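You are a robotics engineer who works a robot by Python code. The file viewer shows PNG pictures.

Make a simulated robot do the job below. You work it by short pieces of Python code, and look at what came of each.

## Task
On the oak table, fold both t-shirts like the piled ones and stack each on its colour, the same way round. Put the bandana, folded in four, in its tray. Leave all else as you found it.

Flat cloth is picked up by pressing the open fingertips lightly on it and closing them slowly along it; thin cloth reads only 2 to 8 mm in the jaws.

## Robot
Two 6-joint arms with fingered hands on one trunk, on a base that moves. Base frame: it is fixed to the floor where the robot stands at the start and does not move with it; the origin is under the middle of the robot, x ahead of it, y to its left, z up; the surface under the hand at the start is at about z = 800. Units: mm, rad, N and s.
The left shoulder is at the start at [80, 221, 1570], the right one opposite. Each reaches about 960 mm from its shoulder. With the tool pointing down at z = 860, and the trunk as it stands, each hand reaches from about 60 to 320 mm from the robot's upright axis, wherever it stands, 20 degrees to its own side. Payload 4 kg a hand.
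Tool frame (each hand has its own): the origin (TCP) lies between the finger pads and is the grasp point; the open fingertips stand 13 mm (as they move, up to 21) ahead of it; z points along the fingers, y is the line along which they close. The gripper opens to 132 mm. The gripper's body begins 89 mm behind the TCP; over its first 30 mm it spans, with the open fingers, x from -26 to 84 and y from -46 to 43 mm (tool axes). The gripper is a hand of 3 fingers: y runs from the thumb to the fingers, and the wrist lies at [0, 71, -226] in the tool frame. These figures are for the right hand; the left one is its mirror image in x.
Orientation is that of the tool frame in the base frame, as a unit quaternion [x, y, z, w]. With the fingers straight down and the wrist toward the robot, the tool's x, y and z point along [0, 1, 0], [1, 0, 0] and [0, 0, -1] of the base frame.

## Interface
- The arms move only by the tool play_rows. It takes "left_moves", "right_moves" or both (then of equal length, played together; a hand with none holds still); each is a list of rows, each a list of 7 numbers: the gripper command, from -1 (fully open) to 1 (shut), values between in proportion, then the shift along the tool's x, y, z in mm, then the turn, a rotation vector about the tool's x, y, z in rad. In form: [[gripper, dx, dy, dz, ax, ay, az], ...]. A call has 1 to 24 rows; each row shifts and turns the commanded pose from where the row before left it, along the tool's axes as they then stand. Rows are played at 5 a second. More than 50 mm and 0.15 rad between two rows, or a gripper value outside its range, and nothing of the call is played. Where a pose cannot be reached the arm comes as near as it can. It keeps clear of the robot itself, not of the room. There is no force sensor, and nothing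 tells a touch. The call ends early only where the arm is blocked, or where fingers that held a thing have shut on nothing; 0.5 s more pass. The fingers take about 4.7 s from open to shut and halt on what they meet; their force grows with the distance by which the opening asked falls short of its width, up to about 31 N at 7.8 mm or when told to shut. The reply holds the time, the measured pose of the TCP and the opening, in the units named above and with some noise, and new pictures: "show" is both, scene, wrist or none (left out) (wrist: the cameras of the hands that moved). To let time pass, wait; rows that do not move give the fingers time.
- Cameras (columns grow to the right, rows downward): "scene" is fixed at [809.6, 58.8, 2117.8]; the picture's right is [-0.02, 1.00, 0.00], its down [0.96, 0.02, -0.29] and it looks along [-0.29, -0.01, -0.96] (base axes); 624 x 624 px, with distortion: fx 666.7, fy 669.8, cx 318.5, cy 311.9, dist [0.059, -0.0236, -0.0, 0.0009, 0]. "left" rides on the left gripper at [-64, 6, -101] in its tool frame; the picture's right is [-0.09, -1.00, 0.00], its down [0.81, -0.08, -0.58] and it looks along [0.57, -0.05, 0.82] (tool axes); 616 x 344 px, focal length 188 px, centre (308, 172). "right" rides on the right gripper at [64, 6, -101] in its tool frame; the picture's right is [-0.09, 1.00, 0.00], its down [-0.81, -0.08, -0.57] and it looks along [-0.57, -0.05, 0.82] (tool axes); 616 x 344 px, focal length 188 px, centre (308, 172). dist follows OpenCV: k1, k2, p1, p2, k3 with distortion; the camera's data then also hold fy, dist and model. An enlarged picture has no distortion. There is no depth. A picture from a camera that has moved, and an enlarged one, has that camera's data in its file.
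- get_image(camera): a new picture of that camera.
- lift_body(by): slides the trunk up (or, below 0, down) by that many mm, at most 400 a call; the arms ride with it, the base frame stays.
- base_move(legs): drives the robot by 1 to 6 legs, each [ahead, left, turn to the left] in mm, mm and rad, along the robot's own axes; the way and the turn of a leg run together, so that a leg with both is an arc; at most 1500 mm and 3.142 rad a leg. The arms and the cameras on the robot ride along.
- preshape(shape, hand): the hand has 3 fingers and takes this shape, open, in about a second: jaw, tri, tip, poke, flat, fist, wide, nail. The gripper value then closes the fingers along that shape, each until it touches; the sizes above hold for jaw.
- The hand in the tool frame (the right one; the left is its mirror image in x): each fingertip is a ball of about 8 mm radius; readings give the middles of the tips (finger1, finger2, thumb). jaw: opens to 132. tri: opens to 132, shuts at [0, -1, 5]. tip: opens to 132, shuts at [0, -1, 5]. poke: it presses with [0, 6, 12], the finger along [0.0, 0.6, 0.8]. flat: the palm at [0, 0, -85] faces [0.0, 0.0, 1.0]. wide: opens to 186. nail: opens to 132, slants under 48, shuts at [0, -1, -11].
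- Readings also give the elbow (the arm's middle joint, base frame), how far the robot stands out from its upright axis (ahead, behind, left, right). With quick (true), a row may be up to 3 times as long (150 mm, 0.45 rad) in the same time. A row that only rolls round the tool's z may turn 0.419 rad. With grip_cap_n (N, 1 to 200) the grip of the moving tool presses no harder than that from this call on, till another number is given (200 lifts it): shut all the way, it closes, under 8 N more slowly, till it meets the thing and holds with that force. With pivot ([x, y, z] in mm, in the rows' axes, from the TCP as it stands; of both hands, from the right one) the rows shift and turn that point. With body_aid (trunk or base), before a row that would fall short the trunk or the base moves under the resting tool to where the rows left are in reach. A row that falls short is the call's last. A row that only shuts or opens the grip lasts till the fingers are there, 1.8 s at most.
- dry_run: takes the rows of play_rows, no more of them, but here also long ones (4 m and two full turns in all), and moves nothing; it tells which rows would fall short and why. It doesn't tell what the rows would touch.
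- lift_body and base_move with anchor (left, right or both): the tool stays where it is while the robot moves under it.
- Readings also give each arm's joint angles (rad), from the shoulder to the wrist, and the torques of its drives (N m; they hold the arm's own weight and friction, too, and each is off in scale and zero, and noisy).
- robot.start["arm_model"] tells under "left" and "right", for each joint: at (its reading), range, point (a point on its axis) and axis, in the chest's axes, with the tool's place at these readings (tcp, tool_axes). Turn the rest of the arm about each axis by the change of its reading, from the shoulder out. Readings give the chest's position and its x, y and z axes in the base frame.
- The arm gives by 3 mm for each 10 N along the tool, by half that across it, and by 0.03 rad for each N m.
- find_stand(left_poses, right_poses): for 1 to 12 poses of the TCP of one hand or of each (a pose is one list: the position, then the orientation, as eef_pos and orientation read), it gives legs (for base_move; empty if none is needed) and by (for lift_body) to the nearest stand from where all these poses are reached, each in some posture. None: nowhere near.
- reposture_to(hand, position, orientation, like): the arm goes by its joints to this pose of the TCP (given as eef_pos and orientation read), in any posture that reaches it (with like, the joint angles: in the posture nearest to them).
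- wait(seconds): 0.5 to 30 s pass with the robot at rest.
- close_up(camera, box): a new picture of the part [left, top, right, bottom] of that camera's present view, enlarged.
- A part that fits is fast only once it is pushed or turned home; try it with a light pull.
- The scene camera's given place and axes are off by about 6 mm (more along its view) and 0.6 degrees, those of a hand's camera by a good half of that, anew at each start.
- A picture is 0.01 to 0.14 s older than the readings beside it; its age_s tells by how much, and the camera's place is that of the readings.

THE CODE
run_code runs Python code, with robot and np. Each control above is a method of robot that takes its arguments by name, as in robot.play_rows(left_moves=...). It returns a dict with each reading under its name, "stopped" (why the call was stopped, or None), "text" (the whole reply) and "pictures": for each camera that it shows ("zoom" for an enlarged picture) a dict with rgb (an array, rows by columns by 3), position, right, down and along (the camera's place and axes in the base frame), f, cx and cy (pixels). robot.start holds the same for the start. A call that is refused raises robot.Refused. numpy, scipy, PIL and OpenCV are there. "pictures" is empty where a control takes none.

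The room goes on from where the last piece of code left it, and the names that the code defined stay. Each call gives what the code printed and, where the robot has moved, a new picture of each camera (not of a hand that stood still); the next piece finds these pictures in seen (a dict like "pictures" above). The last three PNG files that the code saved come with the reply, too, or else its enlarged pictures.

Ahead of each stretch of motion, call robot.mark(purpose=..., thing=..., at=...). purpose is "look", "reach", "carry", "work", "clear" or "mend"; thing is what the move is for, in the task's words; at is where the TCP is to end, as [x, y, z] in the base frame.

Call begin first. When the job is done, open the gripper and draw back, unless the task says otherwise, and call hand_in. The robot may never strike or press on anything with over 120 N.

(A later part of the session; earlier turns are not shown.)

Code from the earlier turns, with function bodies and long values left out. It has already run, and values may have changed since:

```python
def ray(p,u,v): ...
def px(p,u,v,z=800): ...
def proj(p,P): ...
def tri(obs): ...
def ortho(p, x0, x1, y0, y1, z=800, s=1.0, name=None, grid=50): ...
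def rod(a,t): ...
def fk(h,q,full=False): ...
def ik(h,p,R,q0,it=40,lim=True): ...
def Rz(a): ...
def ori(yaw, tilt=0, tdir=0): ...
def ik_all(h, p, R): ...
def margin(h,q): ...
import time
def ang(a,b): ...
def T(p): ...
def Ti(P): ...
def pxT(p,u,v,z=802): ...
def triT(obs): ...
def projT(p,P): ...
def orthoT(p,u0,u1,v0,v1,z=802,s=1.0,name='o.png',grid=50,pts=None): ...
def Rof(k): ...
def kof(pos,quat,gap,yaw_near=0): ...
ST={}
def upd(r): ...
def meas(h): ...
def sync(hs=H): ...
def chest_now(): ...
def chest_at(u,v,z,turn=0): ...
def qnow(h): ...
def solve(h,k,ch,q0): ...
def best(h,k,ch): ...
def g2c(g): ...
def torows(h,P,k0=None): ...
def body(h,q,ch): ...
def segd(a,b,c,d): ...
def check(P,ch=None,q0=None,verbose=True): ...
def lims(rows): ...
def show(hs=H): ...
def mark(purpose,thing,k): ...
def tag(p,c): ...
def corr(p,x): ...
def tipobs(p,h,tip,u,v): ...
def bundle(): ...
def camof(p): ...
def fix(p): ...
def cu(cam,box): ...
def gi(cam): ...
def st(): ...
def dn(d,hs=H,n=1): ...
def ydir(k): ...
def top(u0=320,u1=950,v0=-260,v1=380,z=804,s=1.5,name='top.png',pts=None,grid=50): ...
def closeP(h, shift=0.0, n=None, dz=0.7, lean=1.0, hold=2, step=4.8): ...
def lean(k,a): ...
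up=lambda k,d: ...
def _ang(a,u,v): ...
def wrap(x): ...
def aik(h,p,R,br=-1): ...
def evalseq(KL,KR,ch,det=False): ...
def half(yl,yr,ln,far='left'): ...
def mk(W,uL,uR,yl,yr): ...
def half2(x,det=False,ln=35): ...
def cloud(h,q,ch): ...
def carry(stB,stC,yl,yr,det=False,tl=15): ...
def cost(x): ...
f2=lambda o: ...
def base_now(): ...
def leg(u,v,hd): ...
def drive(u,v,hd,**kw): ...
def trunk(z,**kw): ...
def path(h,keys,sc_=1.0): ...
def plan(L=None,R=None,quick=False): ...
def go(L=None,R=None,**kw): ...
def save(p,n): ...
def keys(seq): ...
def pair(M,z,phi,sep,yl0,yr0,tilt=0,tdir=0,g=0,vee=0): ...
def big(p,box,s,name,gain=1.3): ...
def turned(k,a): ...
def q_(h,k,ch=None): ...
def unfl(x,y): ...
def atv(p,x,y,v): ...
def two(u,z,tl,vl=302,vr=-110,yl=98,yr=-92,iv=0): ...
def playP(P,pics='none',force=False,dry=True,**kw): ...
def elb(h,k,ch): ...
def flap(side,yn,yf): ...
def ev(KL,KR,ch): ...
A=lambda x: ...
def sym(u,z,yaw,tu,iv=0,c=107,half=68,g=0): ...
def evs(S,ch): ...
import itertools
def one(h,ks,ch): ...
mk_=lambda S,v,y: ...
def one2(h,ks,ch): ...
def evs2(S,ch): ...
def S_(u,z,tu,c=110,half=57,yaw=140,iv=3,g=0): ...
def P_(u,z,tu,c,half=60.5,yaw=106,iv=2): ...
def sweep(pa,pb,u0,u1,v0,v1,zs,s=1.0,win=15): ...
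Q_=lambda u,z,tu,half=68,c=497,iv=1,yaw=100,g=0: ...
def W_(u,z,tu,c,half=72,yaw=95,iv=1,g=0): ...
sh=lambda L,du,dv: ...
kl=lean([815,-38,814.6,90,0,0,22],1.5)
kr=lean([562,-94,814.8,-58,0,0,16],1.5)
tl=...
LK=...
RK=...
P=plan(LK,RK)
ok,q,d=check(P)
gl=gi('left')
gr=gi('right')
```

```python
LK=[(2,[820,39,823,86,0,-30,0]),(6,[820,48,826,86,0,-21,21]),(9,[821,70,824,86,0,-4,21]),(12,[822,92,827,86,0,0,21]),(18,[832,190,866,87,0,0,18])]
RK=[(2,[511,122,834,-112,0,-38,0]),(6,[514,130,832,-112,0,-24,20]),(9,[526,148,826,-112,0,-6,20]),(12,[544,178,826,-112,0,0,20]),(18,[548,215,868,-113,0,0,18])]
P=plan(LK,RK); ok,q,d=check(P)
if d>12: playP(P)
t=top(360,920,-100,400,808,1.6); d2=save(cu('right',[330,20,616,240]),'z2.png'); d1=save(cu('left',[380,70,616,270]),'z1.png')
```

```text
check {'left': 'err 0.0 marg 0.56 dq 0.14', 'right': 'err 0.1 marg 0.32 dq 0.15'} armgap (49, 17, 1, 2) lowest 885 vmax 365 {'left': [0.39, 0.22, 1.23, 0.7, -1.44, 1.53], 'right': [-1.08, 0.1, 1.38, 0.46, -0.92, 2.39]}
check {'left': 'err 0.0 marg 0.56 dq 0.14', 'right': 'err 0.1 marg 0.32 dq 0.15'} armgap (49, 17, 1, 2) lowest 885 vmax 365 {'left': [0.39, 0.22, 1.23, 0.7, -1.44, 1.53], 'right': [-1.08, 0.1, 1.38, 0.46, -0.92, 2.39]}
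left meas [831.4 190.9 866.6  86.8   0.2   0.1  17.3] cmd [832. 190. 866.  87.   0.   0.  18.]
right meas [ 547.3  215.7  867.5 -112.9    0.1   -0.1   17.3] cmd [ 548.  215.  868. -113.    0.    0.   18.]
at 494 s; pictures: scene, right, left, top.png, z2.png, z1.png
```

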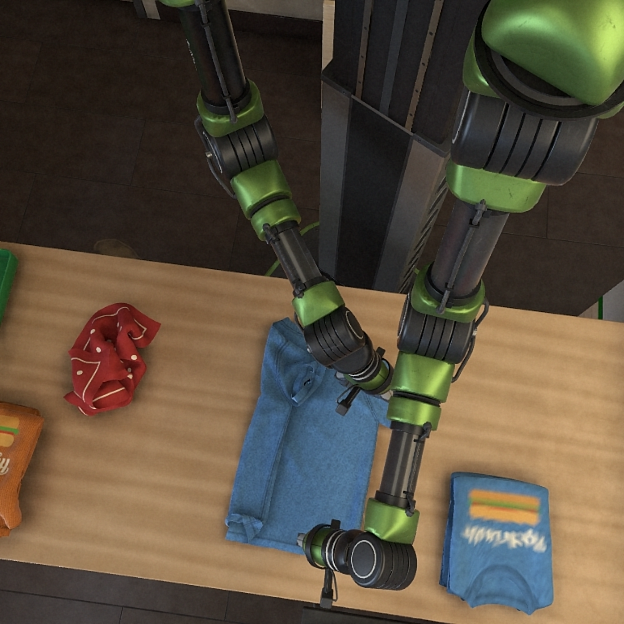

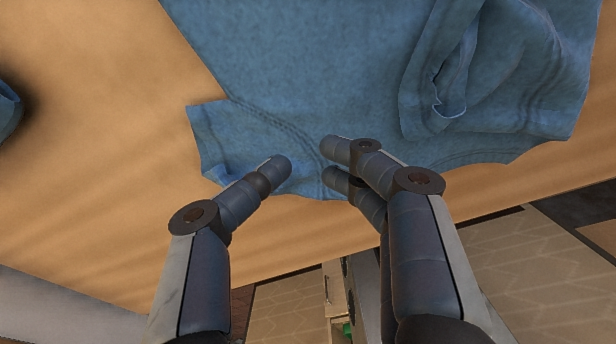

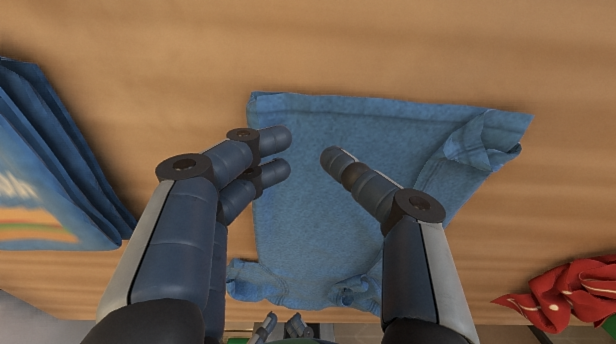

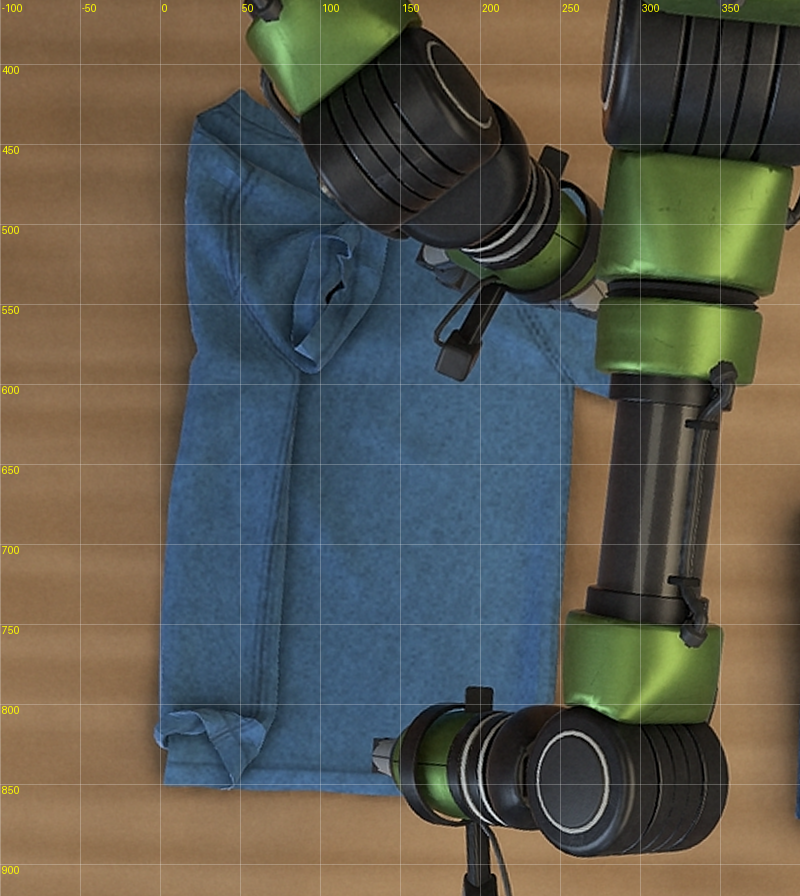

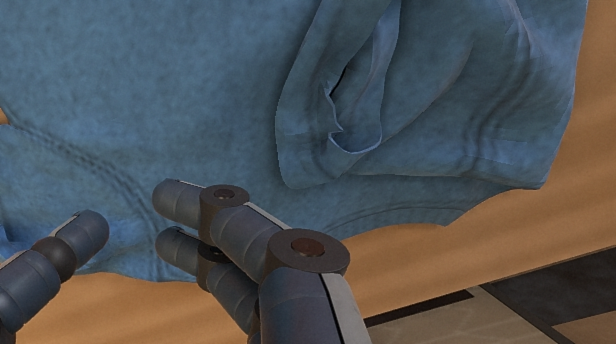

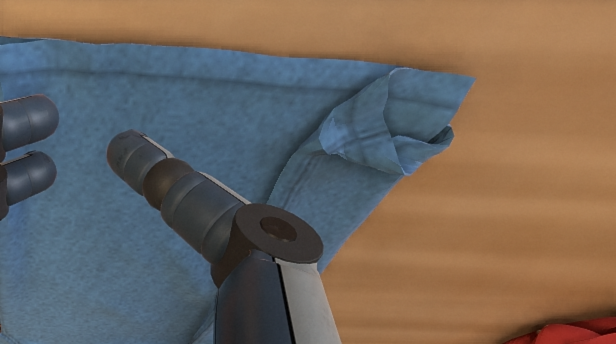

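```python
mark('mend','blue t-shirt',[566,178,826])
RK=[(5,[532,115,866,-112,0,0,4]),(8,[527,80,846,-112,0,0,0]),(11,[527,78,821.5,-112,0,0,0]),(16,[548,130,821.5,-112,0,0,0]),(20,[566,176,824,-112,0,0,0]),(25,[560,205,868,-113,0,0,16])]
LK=[(5,[805,60,866,62,4,0,4]),(8,[793,12,848,48,6,0,0]),(11,[792,10,822.5,45,6,0,0]),(16,[828,38,822.5,45,8,0,0]),(20,[864,68,823,48,10,0,0]),(25,[850,130,868,70,6,0,16])]
P=plan(LK,RK); ok,q,d=check(P)
if d>12 and ok: playP(P)
t=top(360,920,-100,400,808,1.6); d2=save(cu('right',[330,20,616,240]),'z2.png'); d1=save(cu('left',[330,70,616,270]),'z1.png')
```

```text
check {'left': 'err 0.1 marg 0.54 dq 0.12', 'right': 'err 0.0 marg 0.66 dq 0.07'} armgap (41, 24, 1, 2) lowest 900 vmax 365 {'left': [0.26, 0.29, 1.13, 0.67, -1.45, 1.33], 'right': [-1.05, 0.12, 1.36, 0.48, -0.94, 2.35]}
check {'left': 'err 0.1 marg 0.54 dq 0.12', 'right': 'err 0.0 marg 0.66 dq 0.07'} armgap (41, 24, 1, 2) lowest 900 vmax 365 {'left': [0.26, 0.29, 1.13, 0.67, -1.45, 1.33], 'right': [-1.05, 0.12, 1.36, 0.48, -0.94, 2.35]}
left meas [849.8 130.6 868.6  70.    5.7  -0.2  15.6] cmd [850. 130. 868.  70.   6.   0.  16.]
right meas [ 560.   205.8  867.4 -112.9   -0.1   -0.1   16.3] cmd [ 560.  205.  868. -113.    0.    0.   16.]
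at 501 s; pictures: scene, right, left, top.png, z2.png, z1.png
```

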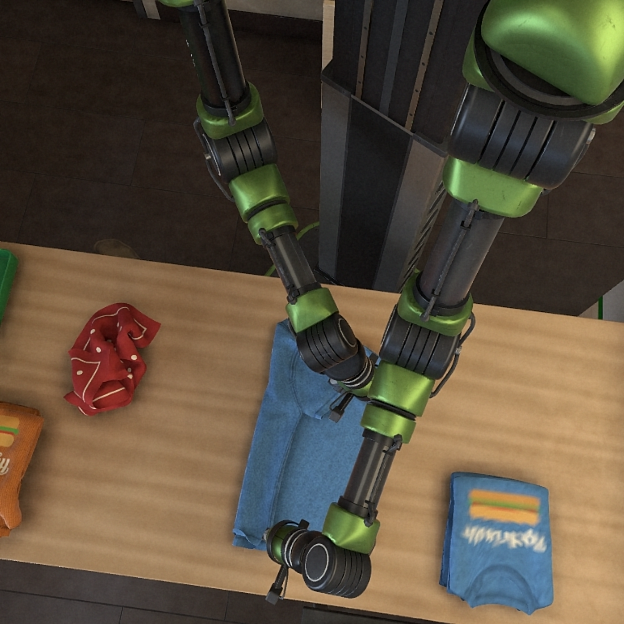

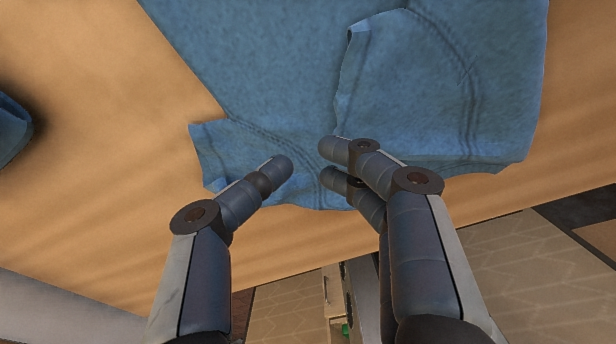

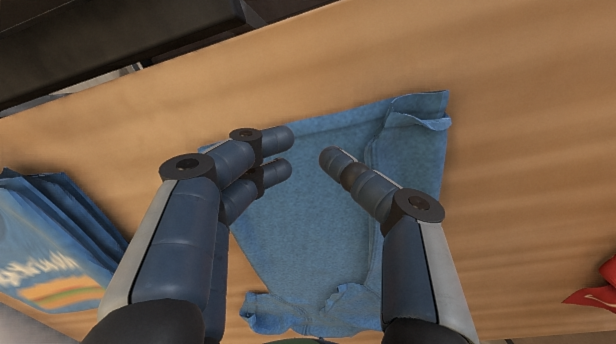

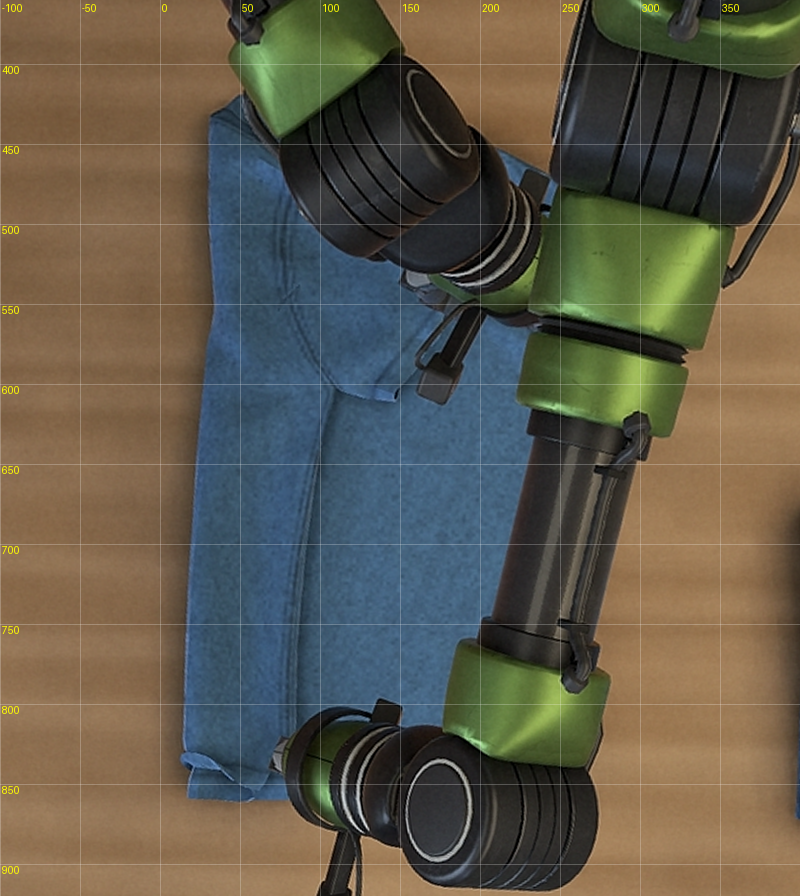

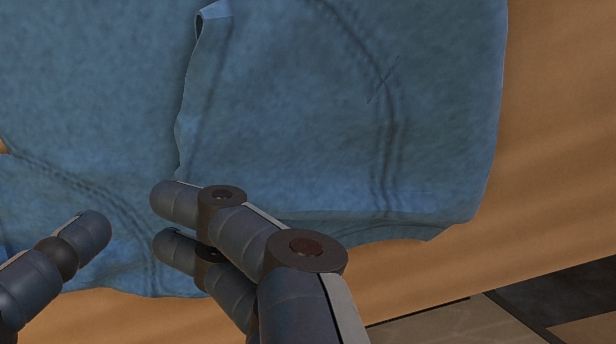

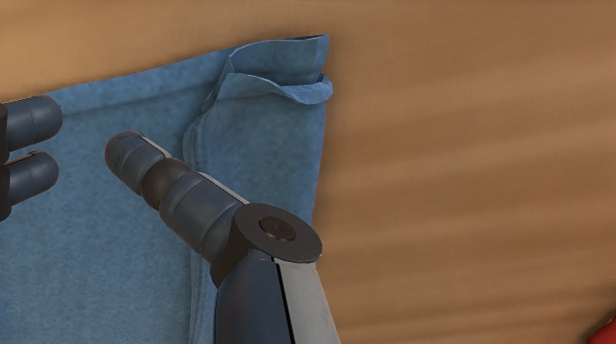

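```python
gl=gi('left'); gr=cu('right',[150,60,400,240]); orthoT(gl,740,900,150,330,804,4,'l.png',20); orthoT(gr,440,640,170,380,808,3.5,'r.png',20)
LFR=[[548,305,816,-116,0,0,0],[548,305,860,-116,0,0,0],[535,200,900,-96,0,10,0],[528,100,836,-74,0,36,0],[545,50,825,-72,0,0,0]]
LFL=[[836,222,816,87,0,0,0],[836,222,858,87,0,0,0],[834,185,850,87,0,14,0],[832,155,826,87,0,30,0],[830,110,826,87,0,0,0]]
res=[]
for cz in (1530,1560):
  for hd in (-28,-36,-44):
      for v in (150,190,230,270):
        o=ev(A(LFL),A(LFR),chest_at(208,v,cz,hd)); res.append((round(min(o[0]*200,o[1],o[2]+10)),cz,hd,v,np.round(o,2).tolist()))
res.sort(key=lambda x:-x[0])
for r_ in res[:10]: print(r_)
```

```text
(31, 1530, -36, 270, [0.16, 37.41, 65.69])
(20, 1560, -28, 150, [0.16, 19.96, 69.2])
(19, 1560, -36, 190, [0.13, 18.51, 64.44])
(18, 1530, -28, 230, [0.09, 31.12, 65.69])
(17, 1560, -36, 230, [0.08, 35.29, 65.03])
(15, 1530, -36, 230, [0.23, 15.01, 62.24])
(10, 1530, -28, 190, [0.22, 10.2, 63.94])
(9, 1530, -44, 270, [0.05, 20.75, 62.39])
(5, 1560, -36, 150, [0.08, 5.45, 62.49])
(0, 1560, -28, 190, [0.0, 33.97, 66.97])
at 501 s; pictures: l.png, r.png
```

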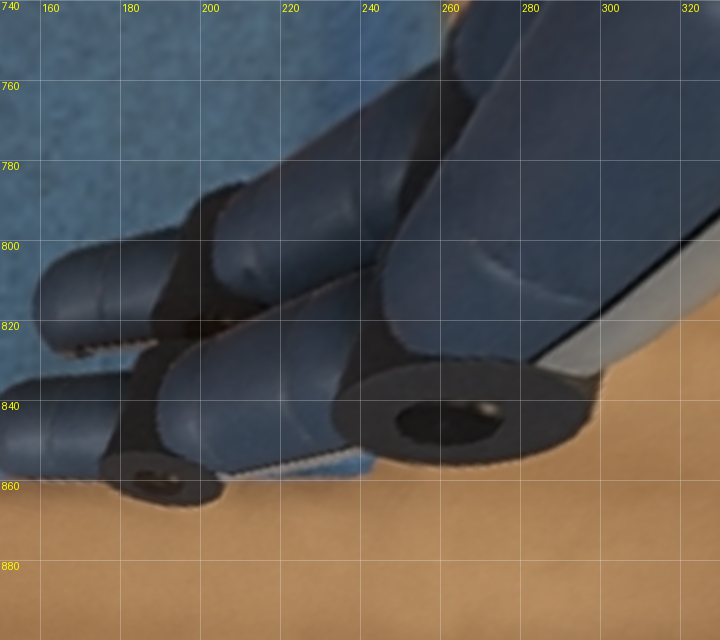

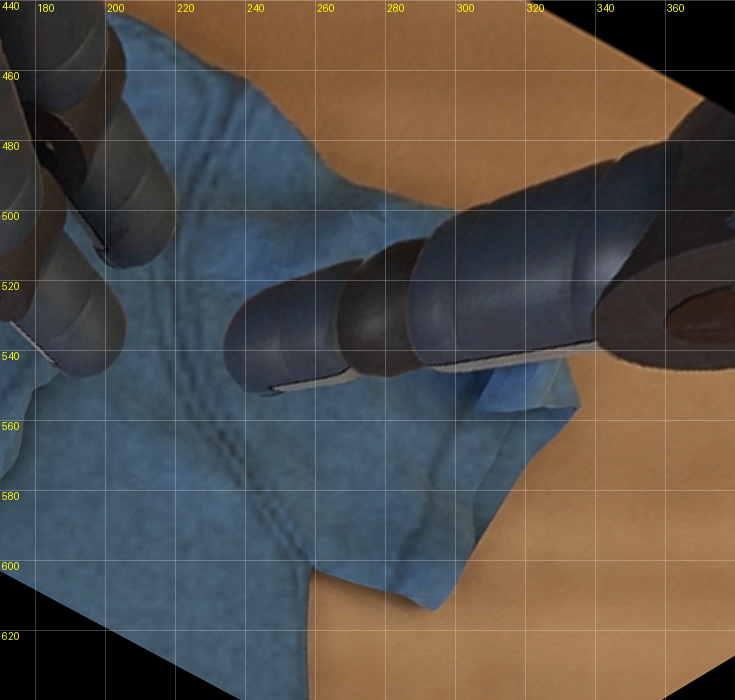

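```python
mark('reach','blue t-shirt',[838,224,858])
drive(208,268,-36)
P=plan([(7,[838,224,858,87,0,0,16])],[(7,[545,306,862,-116,0,0,18])]); ok,q,d=check(P)
if ok and d>12: playP(P)
gl=gi('left'); gr=cu('right',[180,60,420,220]); orthoT(gl,760,900,170,310,804,4,'l.png',20); orthoT(gr,470,630,220,380,808,4.5,'r.png',10); save(gr,'z2.png')
```

```text
base [207.  265.7 -35.7] None
left meas [838.4 159.3 868.5  62.2   5.8  -0.8  15.6] cmd [838.4 159.3 868.5  62.2   5.8  -0.8  16. ]
right meas [ 561.2  272.9  867.7 -120.6   -0.1   -0.1   16.3] cmd [ 561.2  272.9  867.7 -120.6   -0.1   -0.1   16. ]
check {'left': 'err 0.0 marg 0.57 dq 0.04', 'right': 'err 0.0 marg 0.66 dq 0.01'} armgap (37, 6, 1, 2) lowest 937 vmax 453 {'left': [0.4, 0.22, 1.2, 0.71, -1.34, 1.61], 'right': [-1.13, 0.13, 1.33, 0.49, -0.92, 2.33]}
check {'left': 'err 0.0 marg 0.57 dq 0.04', 'right': 'err 0.0 marg 0.66 dq 0.01'} armgap (37, 6, 1, 2) lowest 937 vmax 453 {'left': [0.4, 0.22, 1.2, 0.71, -1.34, 1.61], 'right': [-1.13, 0.13, 1.33, 0.49, -0.92, 2.33]}
left meas [838.3 225.2 858.2  87.    0.1  -0.1  15.6] cmd [838. 224. 858.  87.   0.   0.  16.]
right meas [ 545.2  307.1  862.2 -116.    -0.1    0.    17.3] cmd [ 545.  306.  862. -116.    0.    0.   18.]
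at 505 s; pictures: scene, right, left, l.png, r.png, z2.png
```

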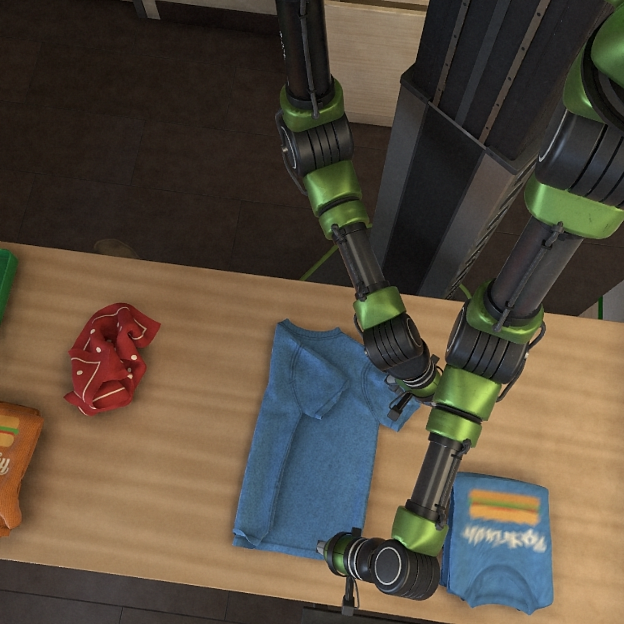

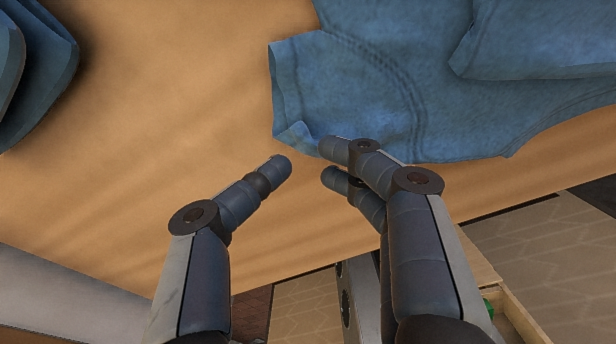

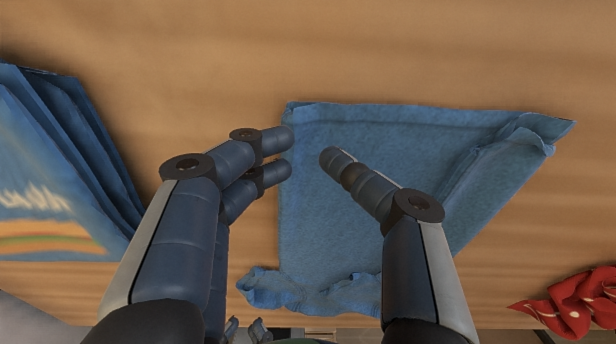

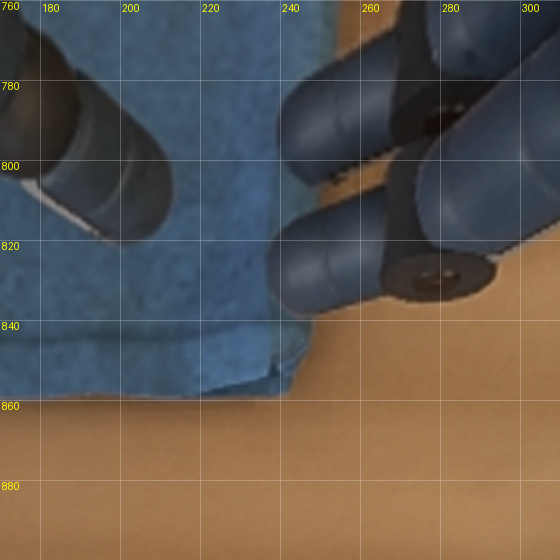

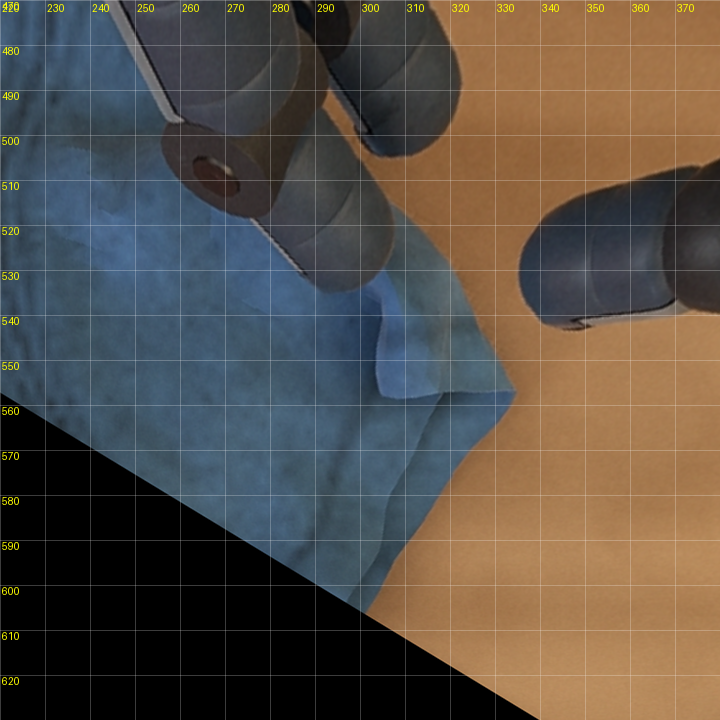

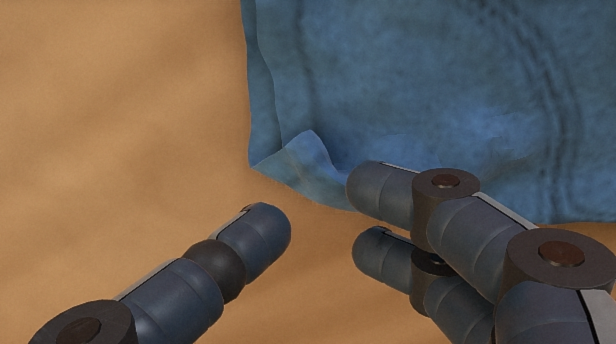

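```python
kl=lean([839,227.5,814.8,86,0,0,16],1.5); kr=lean([545.5,311,815.2,-110,0,0,17],1.5)
go(L=[(4,up(kl,9)),(6,kl)],R=[(4,up(kr,9)),(6,kr)]); st()
playP({'left':closeP('left',-12,n=4,dz=0,lean=0,hold=3),'right':closeP('right',10,n=4,dz=-0.3,lean=0,hold=3)}); print(ST['left_finger_gap'],ST['right_finger_gap'])
assert min(ST['left_finger_gap'],ST['right_finger_gap'])>3
mark('work','blue t-shirt',[525,128,841])
LK=[(3,[838,213,830,86,0,0,0]),(6,[837,202,843,86,0,4,0]),(10,[836,184,849,86,0,12,0]),(14,[835,166,842,86,0,21,0]),(17,[834,157,832,86,0,27,0]),(19,[834,153,825,86,0,30,0])]
RK=[(3,[540,297,843,-109,0,1,0]),(6,[534,270,876,-104,0,6,0]),(10,[528,214,893,-94,0,15,0]),(14,[524,161,879,-84,0,27,0]),(17,[523,136,856,-78,0,35,0]),(19,[523,127,841,-76,0,38,0])]
P=plan(LK,RK); ok,q,d=check(P)
if ok and d>12: playP(P)
print(ST['left_finger_gap'],ST['right_finger_gap'])
t=top(380,920,-60,320,808,1.8); d2=save(cu('right',[140,0,460,240]),'z2.png')
```

```text
check {'left': 'err 0.1 marg 0.69 dq 0.07', 'right': 'err 0.1 marg 0.74 dq 0.08'} armgap (40, 0, 1, 2) lowest 894 vmax 455 {'left': [0.39, 0.27, 1.0, 0.71, -1.23, 1.51], 'right': [-1.13, 0.21, 1.09, 0.58, -0.85, 2.13]}
left meas [839.6 227.8 816.5  86.    0.2   1.3  16. ] cmd [839.  227.5 814.8  86.    0.1   1.5  16. ]
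right meas [ 545.8  311.6  816.3 -110.2   -0.4   -1.5   17.7] cmd [ 545.5  311.   815.2 -110.    -0.5   -1.4   17. ]
  left dz 1.7 z 816.5 gap 16.0 [[-12.4, 16.0, 4.8], [11.7, 15.5, 4.9], [0.3, -17.5, 4.3]] [-0.44, 11.49, -0.35, 5.47, 0.33, 0.14, -0.03]
  right dz 1.1 z 816.3 gap 17.7 [[12.7, 15.9, 4.8], [-12.5, 16.4, 4.7], [0.3, -18.5, 4.1]] [-2.93, 11.68, -2.13, 7.97, 0.42, -0.18, 0.0]
check {'left': 'err 0.0 marg 0.78 dq 0.04', 'right': 'err 0.1 marg 0.74 dq 0.02'} armgap (59, 0, 1, 2) lowest 894 vmax 455 {'left': [0.36, 0.28, 0.99, 0.71, -1.21, 1.53], 'right': [-1.11, 0.19, 1.12, 0.59, -0.86, 2.12]}
left meas [838.5 216.4 815.1  86.    0.2   1.3   9.5] cmd [838.2 215.5 814.8  86.    0.1   1.5   0. ]
right meas [ 542.   302.4  815.2 -110.2   -0.4   -1.5    9.9] cmd [ 542.1  301.6  814.9 -110.    -0.5   -1.4    0. ]
9.5 9.9
check {'left': 'err 0.1 marg 0.52 dq 0.09', 'right': 'err 0.0 marg 0.19 dq 0.10'} armgap (58, 1, 1, 2) lowest 887 vmax 455 {'left': [0.03, 0.57, 0.56, 0.19, -1.08, 2.03], 'right': [-0.36, 0.26, 0.8, 1.16, -1.82, 0.8]}
check {'left': 'err 0.1 marg 0.52 dq 0.09', 'right': 'err 0.0 marg 0.19 dq 0.10'} armgap (58, 1, 1, 2) lowest 887 vmax 455 {'left': [0.03, 0.57, 0.56, 0.19, -1.08, 2.03], 'right': [-0.36, 0.26, 0.8, 1.16, -1.82, 0.8]}
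left meas [833.7 153.2 824.7  86.   -0.2  29.9   9.2] cmd [834. 153. 825.  86.   0.  30.   0.]
right meas [522.4 127.5 840.9 -75.9  -0.   37.8   9.2] cmd [523. 127. 841. -76.   0.  38.   0.]
9.2 9.2
at 514 s; pictures: scene, right, left, top.png, z2.png
```

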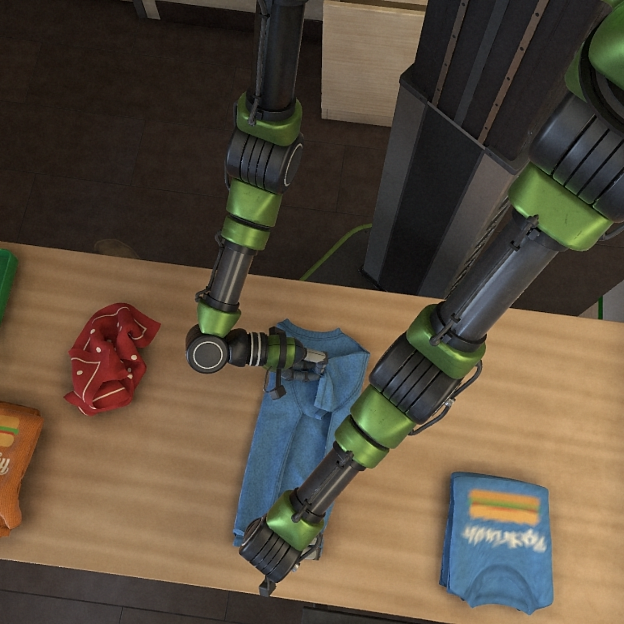

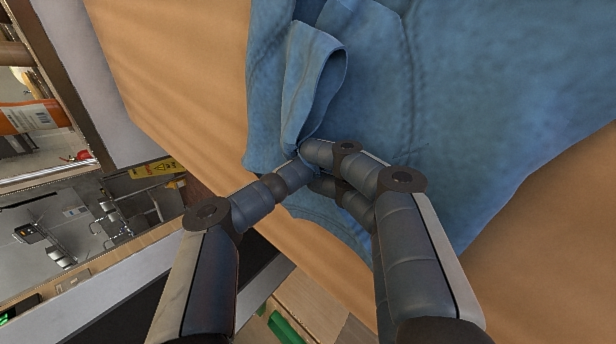

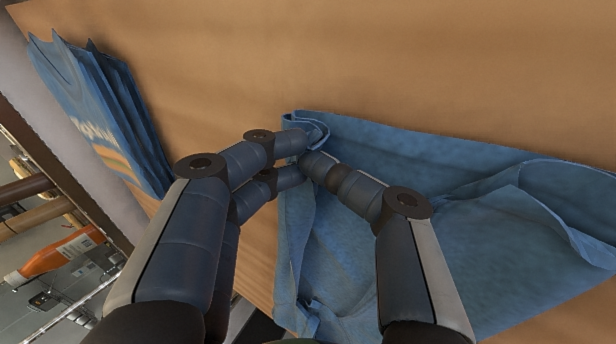

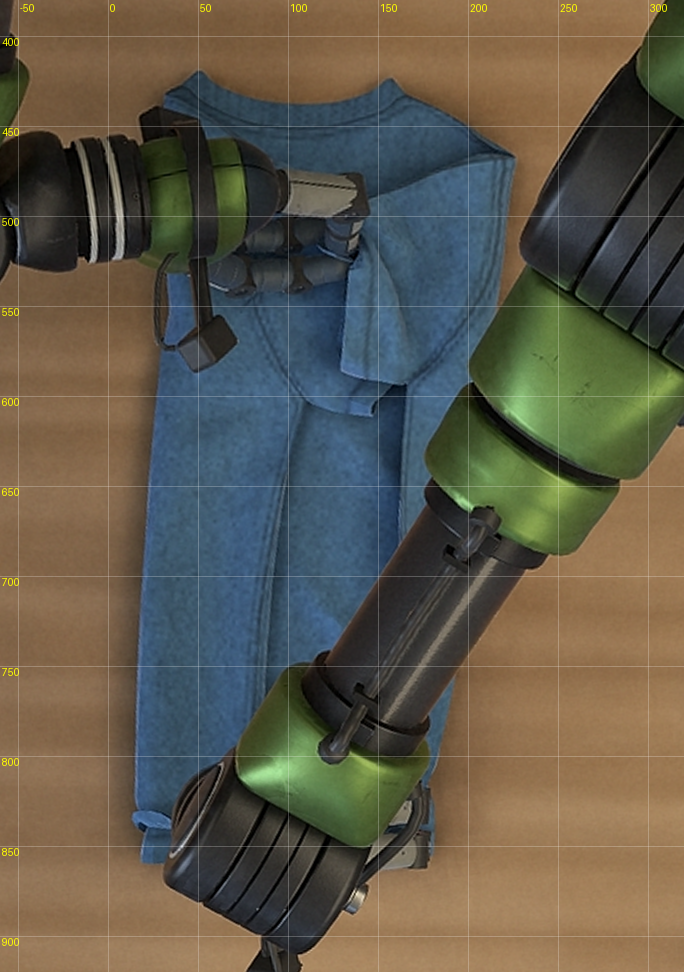

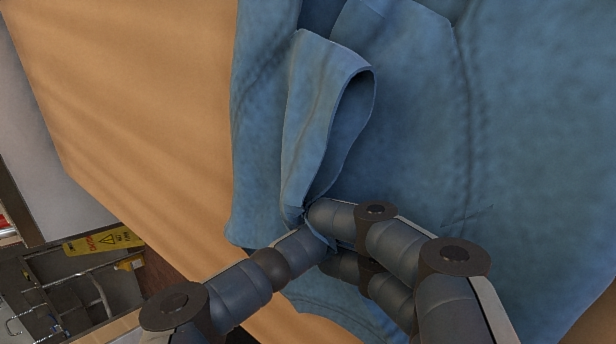

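```python
P=plan(None,[(7,[511,82,842,-76,0,34,0])]); ok,q,d=check(P)
if ok and d>12: playP(P)
t=top(380,920,-60,320,808,1.8); d2=save(cu('right',[140,0,460,240]),'z2.png')
```

```text
check {'right': 'err 0.1 marg 0.13 dq 0.02'} armgap (177, 0, 3, 4) lowest 890 vmax 454 {'right': [-0.28, 0.22, 0.91, 1.07, -1.88, 0.83]}
check {'right': 'err 0.1 marg 0.13 dq 0.02'} armgap (177, 0, 3, 4) lowest 890 vmax 454 {'right': [-0.28, 0.22, 0.91, 1.07, -1.88, 0.83]}
right meas [510.3  82.3 842.3 -76.1   0.1  34.1   9.2] cmd [511.  82. 842. -76.   0.  34.   0.]
at 516 s; pictures: scene, right, top.png, z2.png
```

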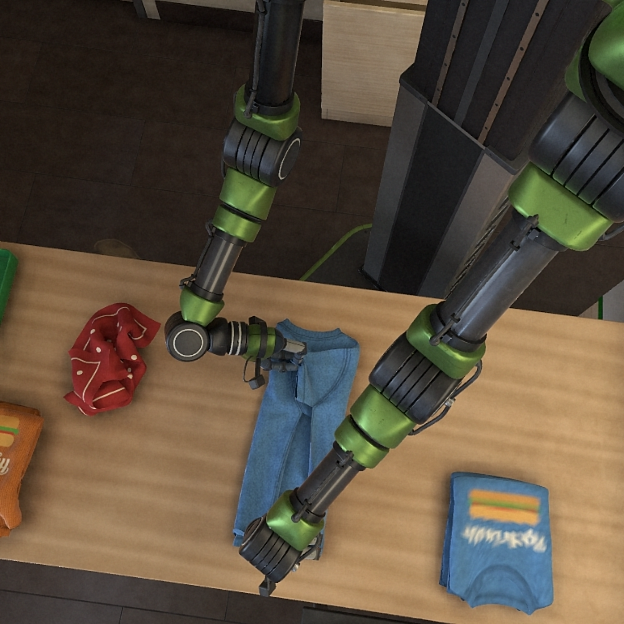

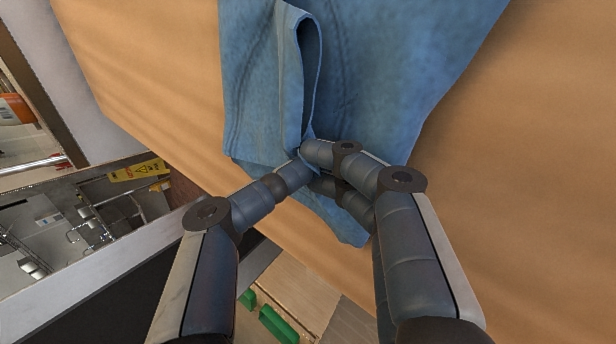

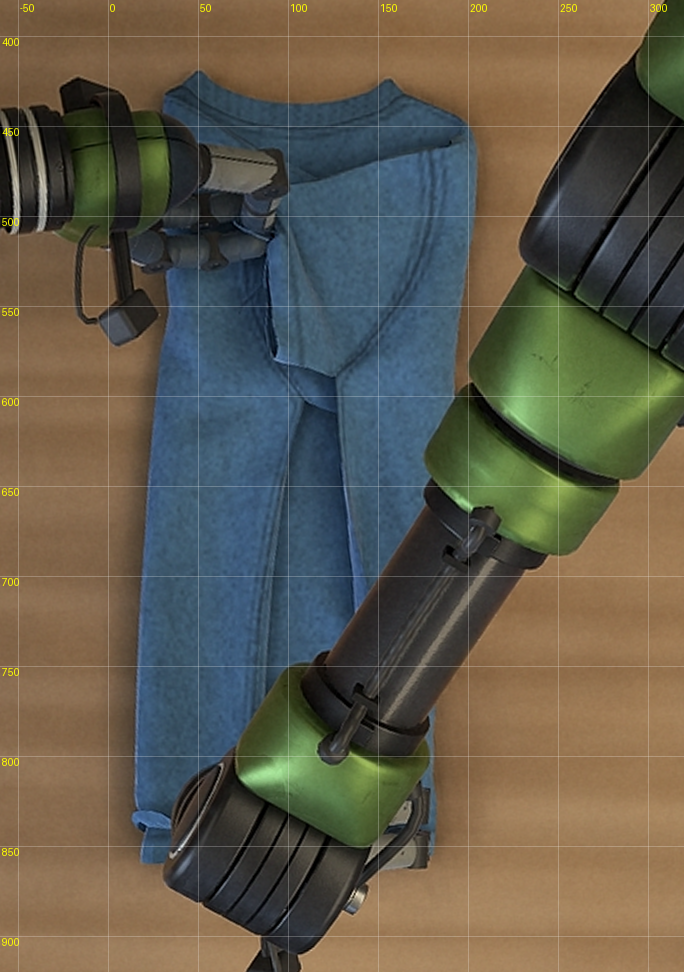

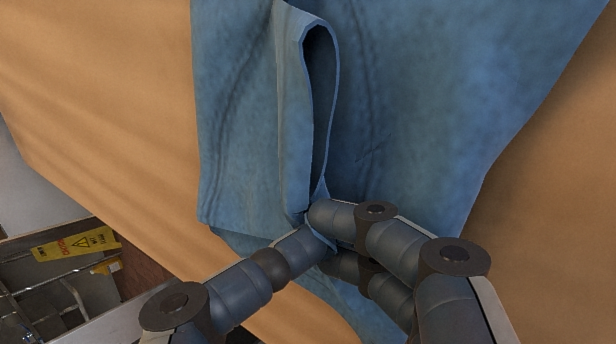

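```python
NS=[(458,818,0),(478,880,0),(550,955,-3)]; FS=[(700,955,-12),(775,880,-24),(800,840,-32),(850,836,-5)]; OS_=[(842,819,0),(800,930,10),(720,1050,25)]
def sgn(h,k,ch):
    c,Rc=ch; k=np.array(k,float); q=aik(h,Rc.T@(T(k)-c),Rc.T@Rof(k)); return 0 if q is None else np.sign(q[5])
res=[]; t0=time.time()
for cz in (1380,1420,1460):
  for hd in (0,10,20,30):
    for v in (-110,-70,-30,10,50):
        c_=chest_at(208,v,cz,hd)
        ml={y:min(one('left',mk_(NS,178,y)+mk_(FS,165,y),c_),one('left',mk_(OS_,160,y),c_)) for y in (150,158,166)}
        mr={y:min(one('right',mk_(NS,52,y)+mk_(FS,38,y),c_),one('right',mk_(OS_,40,y),c_)) for y in (170,180,190)}
        for yl,yr in itertools.product(ml,mr):
            m=min(ml[yl],mr[yr])
            if m>0.05:
                g=evalseq(A(mk_(NS,178,yl)+mk_(FS,165,yl)+mk_(OS_,160,yl)),A(mk_(NS,52,yr)+mk_(FS,38,yr)+mk_(OS_,40,yr)),c_)[1]
                res.append((round(m,2),round(g),cz,hd,v,yl,yr))
res.sort(key=lambda x:-min(x[0]*200,x[1]+15)); print(time.time()-t0)
for r_ in res[:14]: print(r_)
print([r_ for r_ in res if r_[5]>150][:8])
```

```text
2.334559440612793
(np.float64(0.13), 28, 1380, 10, 10, 150, 180)
(np.float64(0.13), 28, 1420, 10, -70, 158, 190)
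(np.float64(0.13), 23, 1420, 10, -30, 158, 180)
(np.float64(0.13), 28, 1420, 10, -30, 158, 190)
(np.float64(0.13), 10, 1420, 10, -30, 158, 170)
(np.float64(0.12), 28, 1380, 10, -70, 150, 180)
(np.float64(0.12), 28, 1380, 10, -70, 150, 190)
(np.float64(0.12), 23, 1380, 10, -70, 158, 180)
(np.float64(0.12), 28, 1380, 10, -70, 158, 190)
(np.float64(0.12), 28, 1380, 10, -30, 150, 180)
(np.float64(0.12), 28, 1380, 10, -30, 150, 190)
(np.float64(0.12), 19, 1380, 10, 10, 150, 170)
(np.float64(0.12), 23, 1420, 10, -70, 158, 180)
(np.float64(0.11), 23, 1380, 10, -30, 158, 180)
[(np.float64(0.13), 28, 1420, 10, -70, 158, 190), (np.float64(0.13), 23, 1420, 10, -30, 158, 180), (np.float64(0.13), 28, 1420, 10, -30, 158, 190), (np.float64(0.13), 10, 1420, 10, -30, 158, 170), (np.float64(0.12), 23, 1380, 10, -70, 158, 180), (np.float64(0.12), 28, 1380, 10, -70, 158, 190), (np.float64(0.12), 23, 1420, 10, -70, 158, 180), (np.float64(0.11), 23, 1380, 10, -30, 158, 180)]
at 516 s; pictures: none, as the robot has not moved
```

```python
def td(t,a=-36): return [t*np.cos(np.radians(a)),t*np.sin(np.radians(a))]
RK=[(2,[511,80,838,-76,0,33,0]),(6,[511,73,836,-76,0,22,20]),(9,[513,55,833,-76,0,6,20]),(11,[514,42,842,-73,0,0,20]),(16,[510,30,915,-40,*td(12),22]),(24,[500,45,995,22,*td(30),24]),(32,[475,95,1012,84,*td(22),24]),(40,[452,146,1012,139,0,0,24])]
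LK=[(2,[834,151,824,86,0,30,0]),(6,[834,143,826,86,0,21,20]),(9,[833,122,825.5,86,0,4,20]),(11,[833,108,835,87,0,0,20]),(16,[815,130,905,90,3,0,22]),(28,[690,240,1000,100,6,0,24]),(40,[543,234,1012,112,0,0,24])]
P=plan(LK,RK); ok,q,d=check(P); print(len(P['left']))
print(q_('right',np.array([465,52,900,185,0,0,0.]),chest_at(208,-40,1420,10)),q_('left',np.array([465,178,900,158,0,0,0.]),chest_at(208,-40,1420,10)))
```

```text
check {'left': 'err 0.1 marg 0.16 dq 0.13', 'right': 'err 81.8 marg 0.00 dq 0.13'} armgap (35, 39, 3, 3) lowest 886 vmax 579 {'left': [-0.08, -0.64, 2.41, 0.33, -1.15, 2.63], 'right': [-1.16, -0.2, 2.12, -0.66, -1.65, -2.04]}
40
([-1.17, -0.2, 2.12, -0.66, -1.64, -2.03], 0.36) ([-0.08, -0.64, 2.4, 0.33, -1.15, 2.62], 0.16)
at 516 s; pictures: none, as the robot has not moved
```

```python
ch=chest_now()
for tl,z1,z2 in ((45,940,980),(50,960,1000)):
    RK=[(2,[511,80,838,-76,0,33,0]),(6,[511,73,836,-76,0,22,20]),(9,[513,55,833,-76,0,6,20]),(11,[514,42,842,-75,0,0,20]),(17,[505,20,905,-55,*td(24),22]),(24,[495,25,z1,-10,*td(tl),24]),(31,[485,60,z2,45,*td(tl-6),24]),(37,[468,110,1008,95,*td(22),24]),(44,[452,146,1012,139,0,0,24])]
    LK[-2]=(30,LK[-2][1]); LK[-1]=(44,LK[-1][1])
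    P=plan(LK,RK); ok,q,d=check(P); print(len(P['left']),[q_('right',k,ch)[0][4] for k in P['right'][10::3]])
    if ok: break
```

```text
check {'left': 'err 0.0 marg 0.16 dq 0.12', 'right': 'err 33.0 marg 0.00 dq 0.16'} armgap (35, 47, 3, 3) lowest 886 vmax 579 {'left': [-0.08, -0.64, 2.41, 0.33, -1.15, 2.63], 'right': [-1.16, -0.2, 2.12, -0.66, -1.65, -2.04]}
48 [-1.71, -1.74, -1.74, -1.71, -1.69, -1.77, -1.93, -2.05, -2.09, -2.05, -1.94, -1.8, -1.68]
check {'left': 'err 0.0 marg 0.16 dq 0.11', 'right': 'err 38.3 marg 0.00 dq 0.16'} armgap (35, 49, 3, 3) lowest 886 vmax 579 {'left': [-0.08, -0.64, 2.41, 0.33, -1.15, 2.63], 'right': [-1.16, -0.2, 2.12, -0.66, -1.65, -2.04]}
50 [-1.7, -1.73, -1.74, -1.72, -1.67, -1.7, -1.86, -2.02, -2.1, -2.09, -2.01, -1.88, -1.75, -1.65]
at 516 s; pictures: none, as the robot has not moved
```

```python
RK=[(2,[511,80,838,-76,0,33,0]),(6,[511,73,836,-76,0,22,20]),(9,[513,55,833,-76,0,6,20]),(11,[514,42,842,-75,0,0,20]),(17,[505,20,900,-55,*td(20),22]),(24,[490,25,925,-10,*td(40),24]),(31,[475,55,935,45,*td(42),24]),(37,[462,100,960,92,*td(28),24]),(45,[452,146,1012,139,0,0,24])]
LK[-1]=(45,LK[-1][1])
P=plan(LK,RK); ok,q,d=check(P); print(len(P['left']),[q_('right',k,ch)[0][4] for k in P['right'][10::3]])
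idx=list(range(1,len(P['left']),2))[-24:]; print(robot.dry_run(**{h+'_moves':torows(h,P[h][idx]) for h in P})['text'][:300])
```

```text
check {'left': 'err 0.0 marg 0.16 dq 0.12', 'right': 'err 0.0 marg 0.01 dq 0.15'} armgap (35, 46, 3, 3) lowest 886 vmax 579 {'left': [-0.08, -0.64, 2.41, 0.33, -1.15, 2.63], 'right': [-1.16, -0.2, 2.12, -0.66, -1.65, -2.04]}
47 [-1.71, -1.76, -1.78, -1.77, -1.76, -1.84, -1.92, -1.98, -1.99, -1.93, -1.82, -1.7, -1.65]
every row is in reach
left fingertips at the last pose, as now bent (base frame): [[586.0, 181.0, 1010.0], [563.0, 173.0, 1010.0], [578.0, 166.0, 1013.0]]
right fingertips at the last pose, as now bent (base frame): [[453.0, 85.0, 1002.0], [471.0, 101.0, 1002.0], [468.0, 86.0, 1006.0]]
at 516 s; pictures: scene
```

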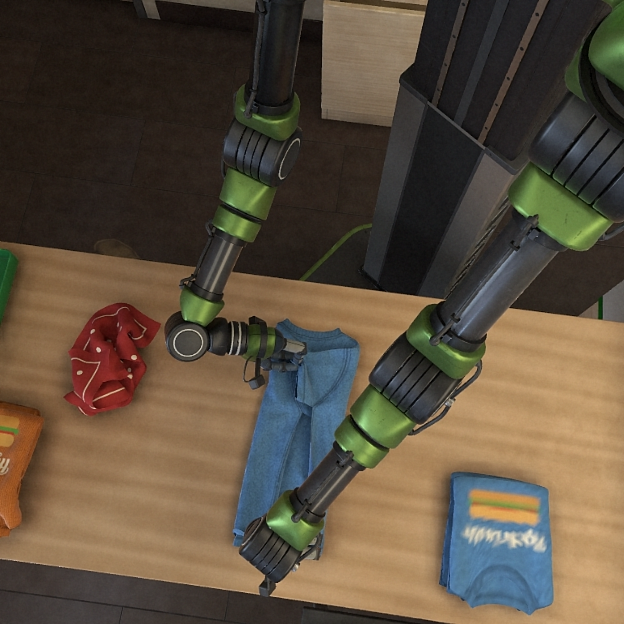

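```python
RK[6]=(31,[472,55,928,45,*td(45),24]); RK[7]=(37,[460,100,950,92,*td(31),24])
mark('clear','blue t-shirt',[452,146,1012])
playP(plan(LK,RK))
mark('reach','blue t-shirt',[465,178,902])
drive(208,-40,10); trunk(1420); show()
t=top(380,920,-60,320,810,1.8); gl=gi('left'); gr=gi('right'); orthoT(gl,400,560,100,260,810,4,'l.png',20); orthoT(gr,400,560,-20,140,810,4,'r.png',20)
```

```text
check {'left': 'err 0.1 marg 0.16 dq 0.13', 'right': 'err 0.0 marg 0.02 dq 0.16'} armgap (35, 44, 3, 3) lowest 886 vmax 579 {'left': [-0.08, -0.64, 2.41, 0.33, -1.15, 2.63], 'right': [-1.16, -0.2, 2.12, -0.66, -1.65, -2.04]}
left meas [ 542.9  235.7 1012.8  111.7    0.2   -0.2   22.4] cmd [ 543.  234. 1012.  112.   -0.    0.   24.]
right meas [ 451.9  146.5 1012.8  138.9    0.2   -0.1   23.5] cmd [ 452.  146. 1012.  139.    0.    0.   24.]
base [209.3 -37.3  10.9] None
left meas [ 457.8  184.  1012.5  158.4    0.3   -0.    22.4] cmd [ 457.8  184.  1012.5  158.4    0.3   -0.    24. ]
right meas [ 459.8   56.4 1013.2  185.7    0.1    0.1   23.5] cmd [ 459.8   56.4 1013.2  185.7    0.1    0.1   24. ]
chest [202.0, -63.9, 1420.6] None
left meas [458.5 182.6 903.4 158.4   0.3   0.   22.4] cmd [458.5 182.6 903.4 158.4   0.3   0.   24. ]
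right meas [460.3  55.3 904.  185.7   0.1   0.3  23.5] cmd [460.3  55.3 904.  185.7   0.1   0.3  24. ]
at 531 s; pictures: scene, right, left, top.png, l.png, r.png
```

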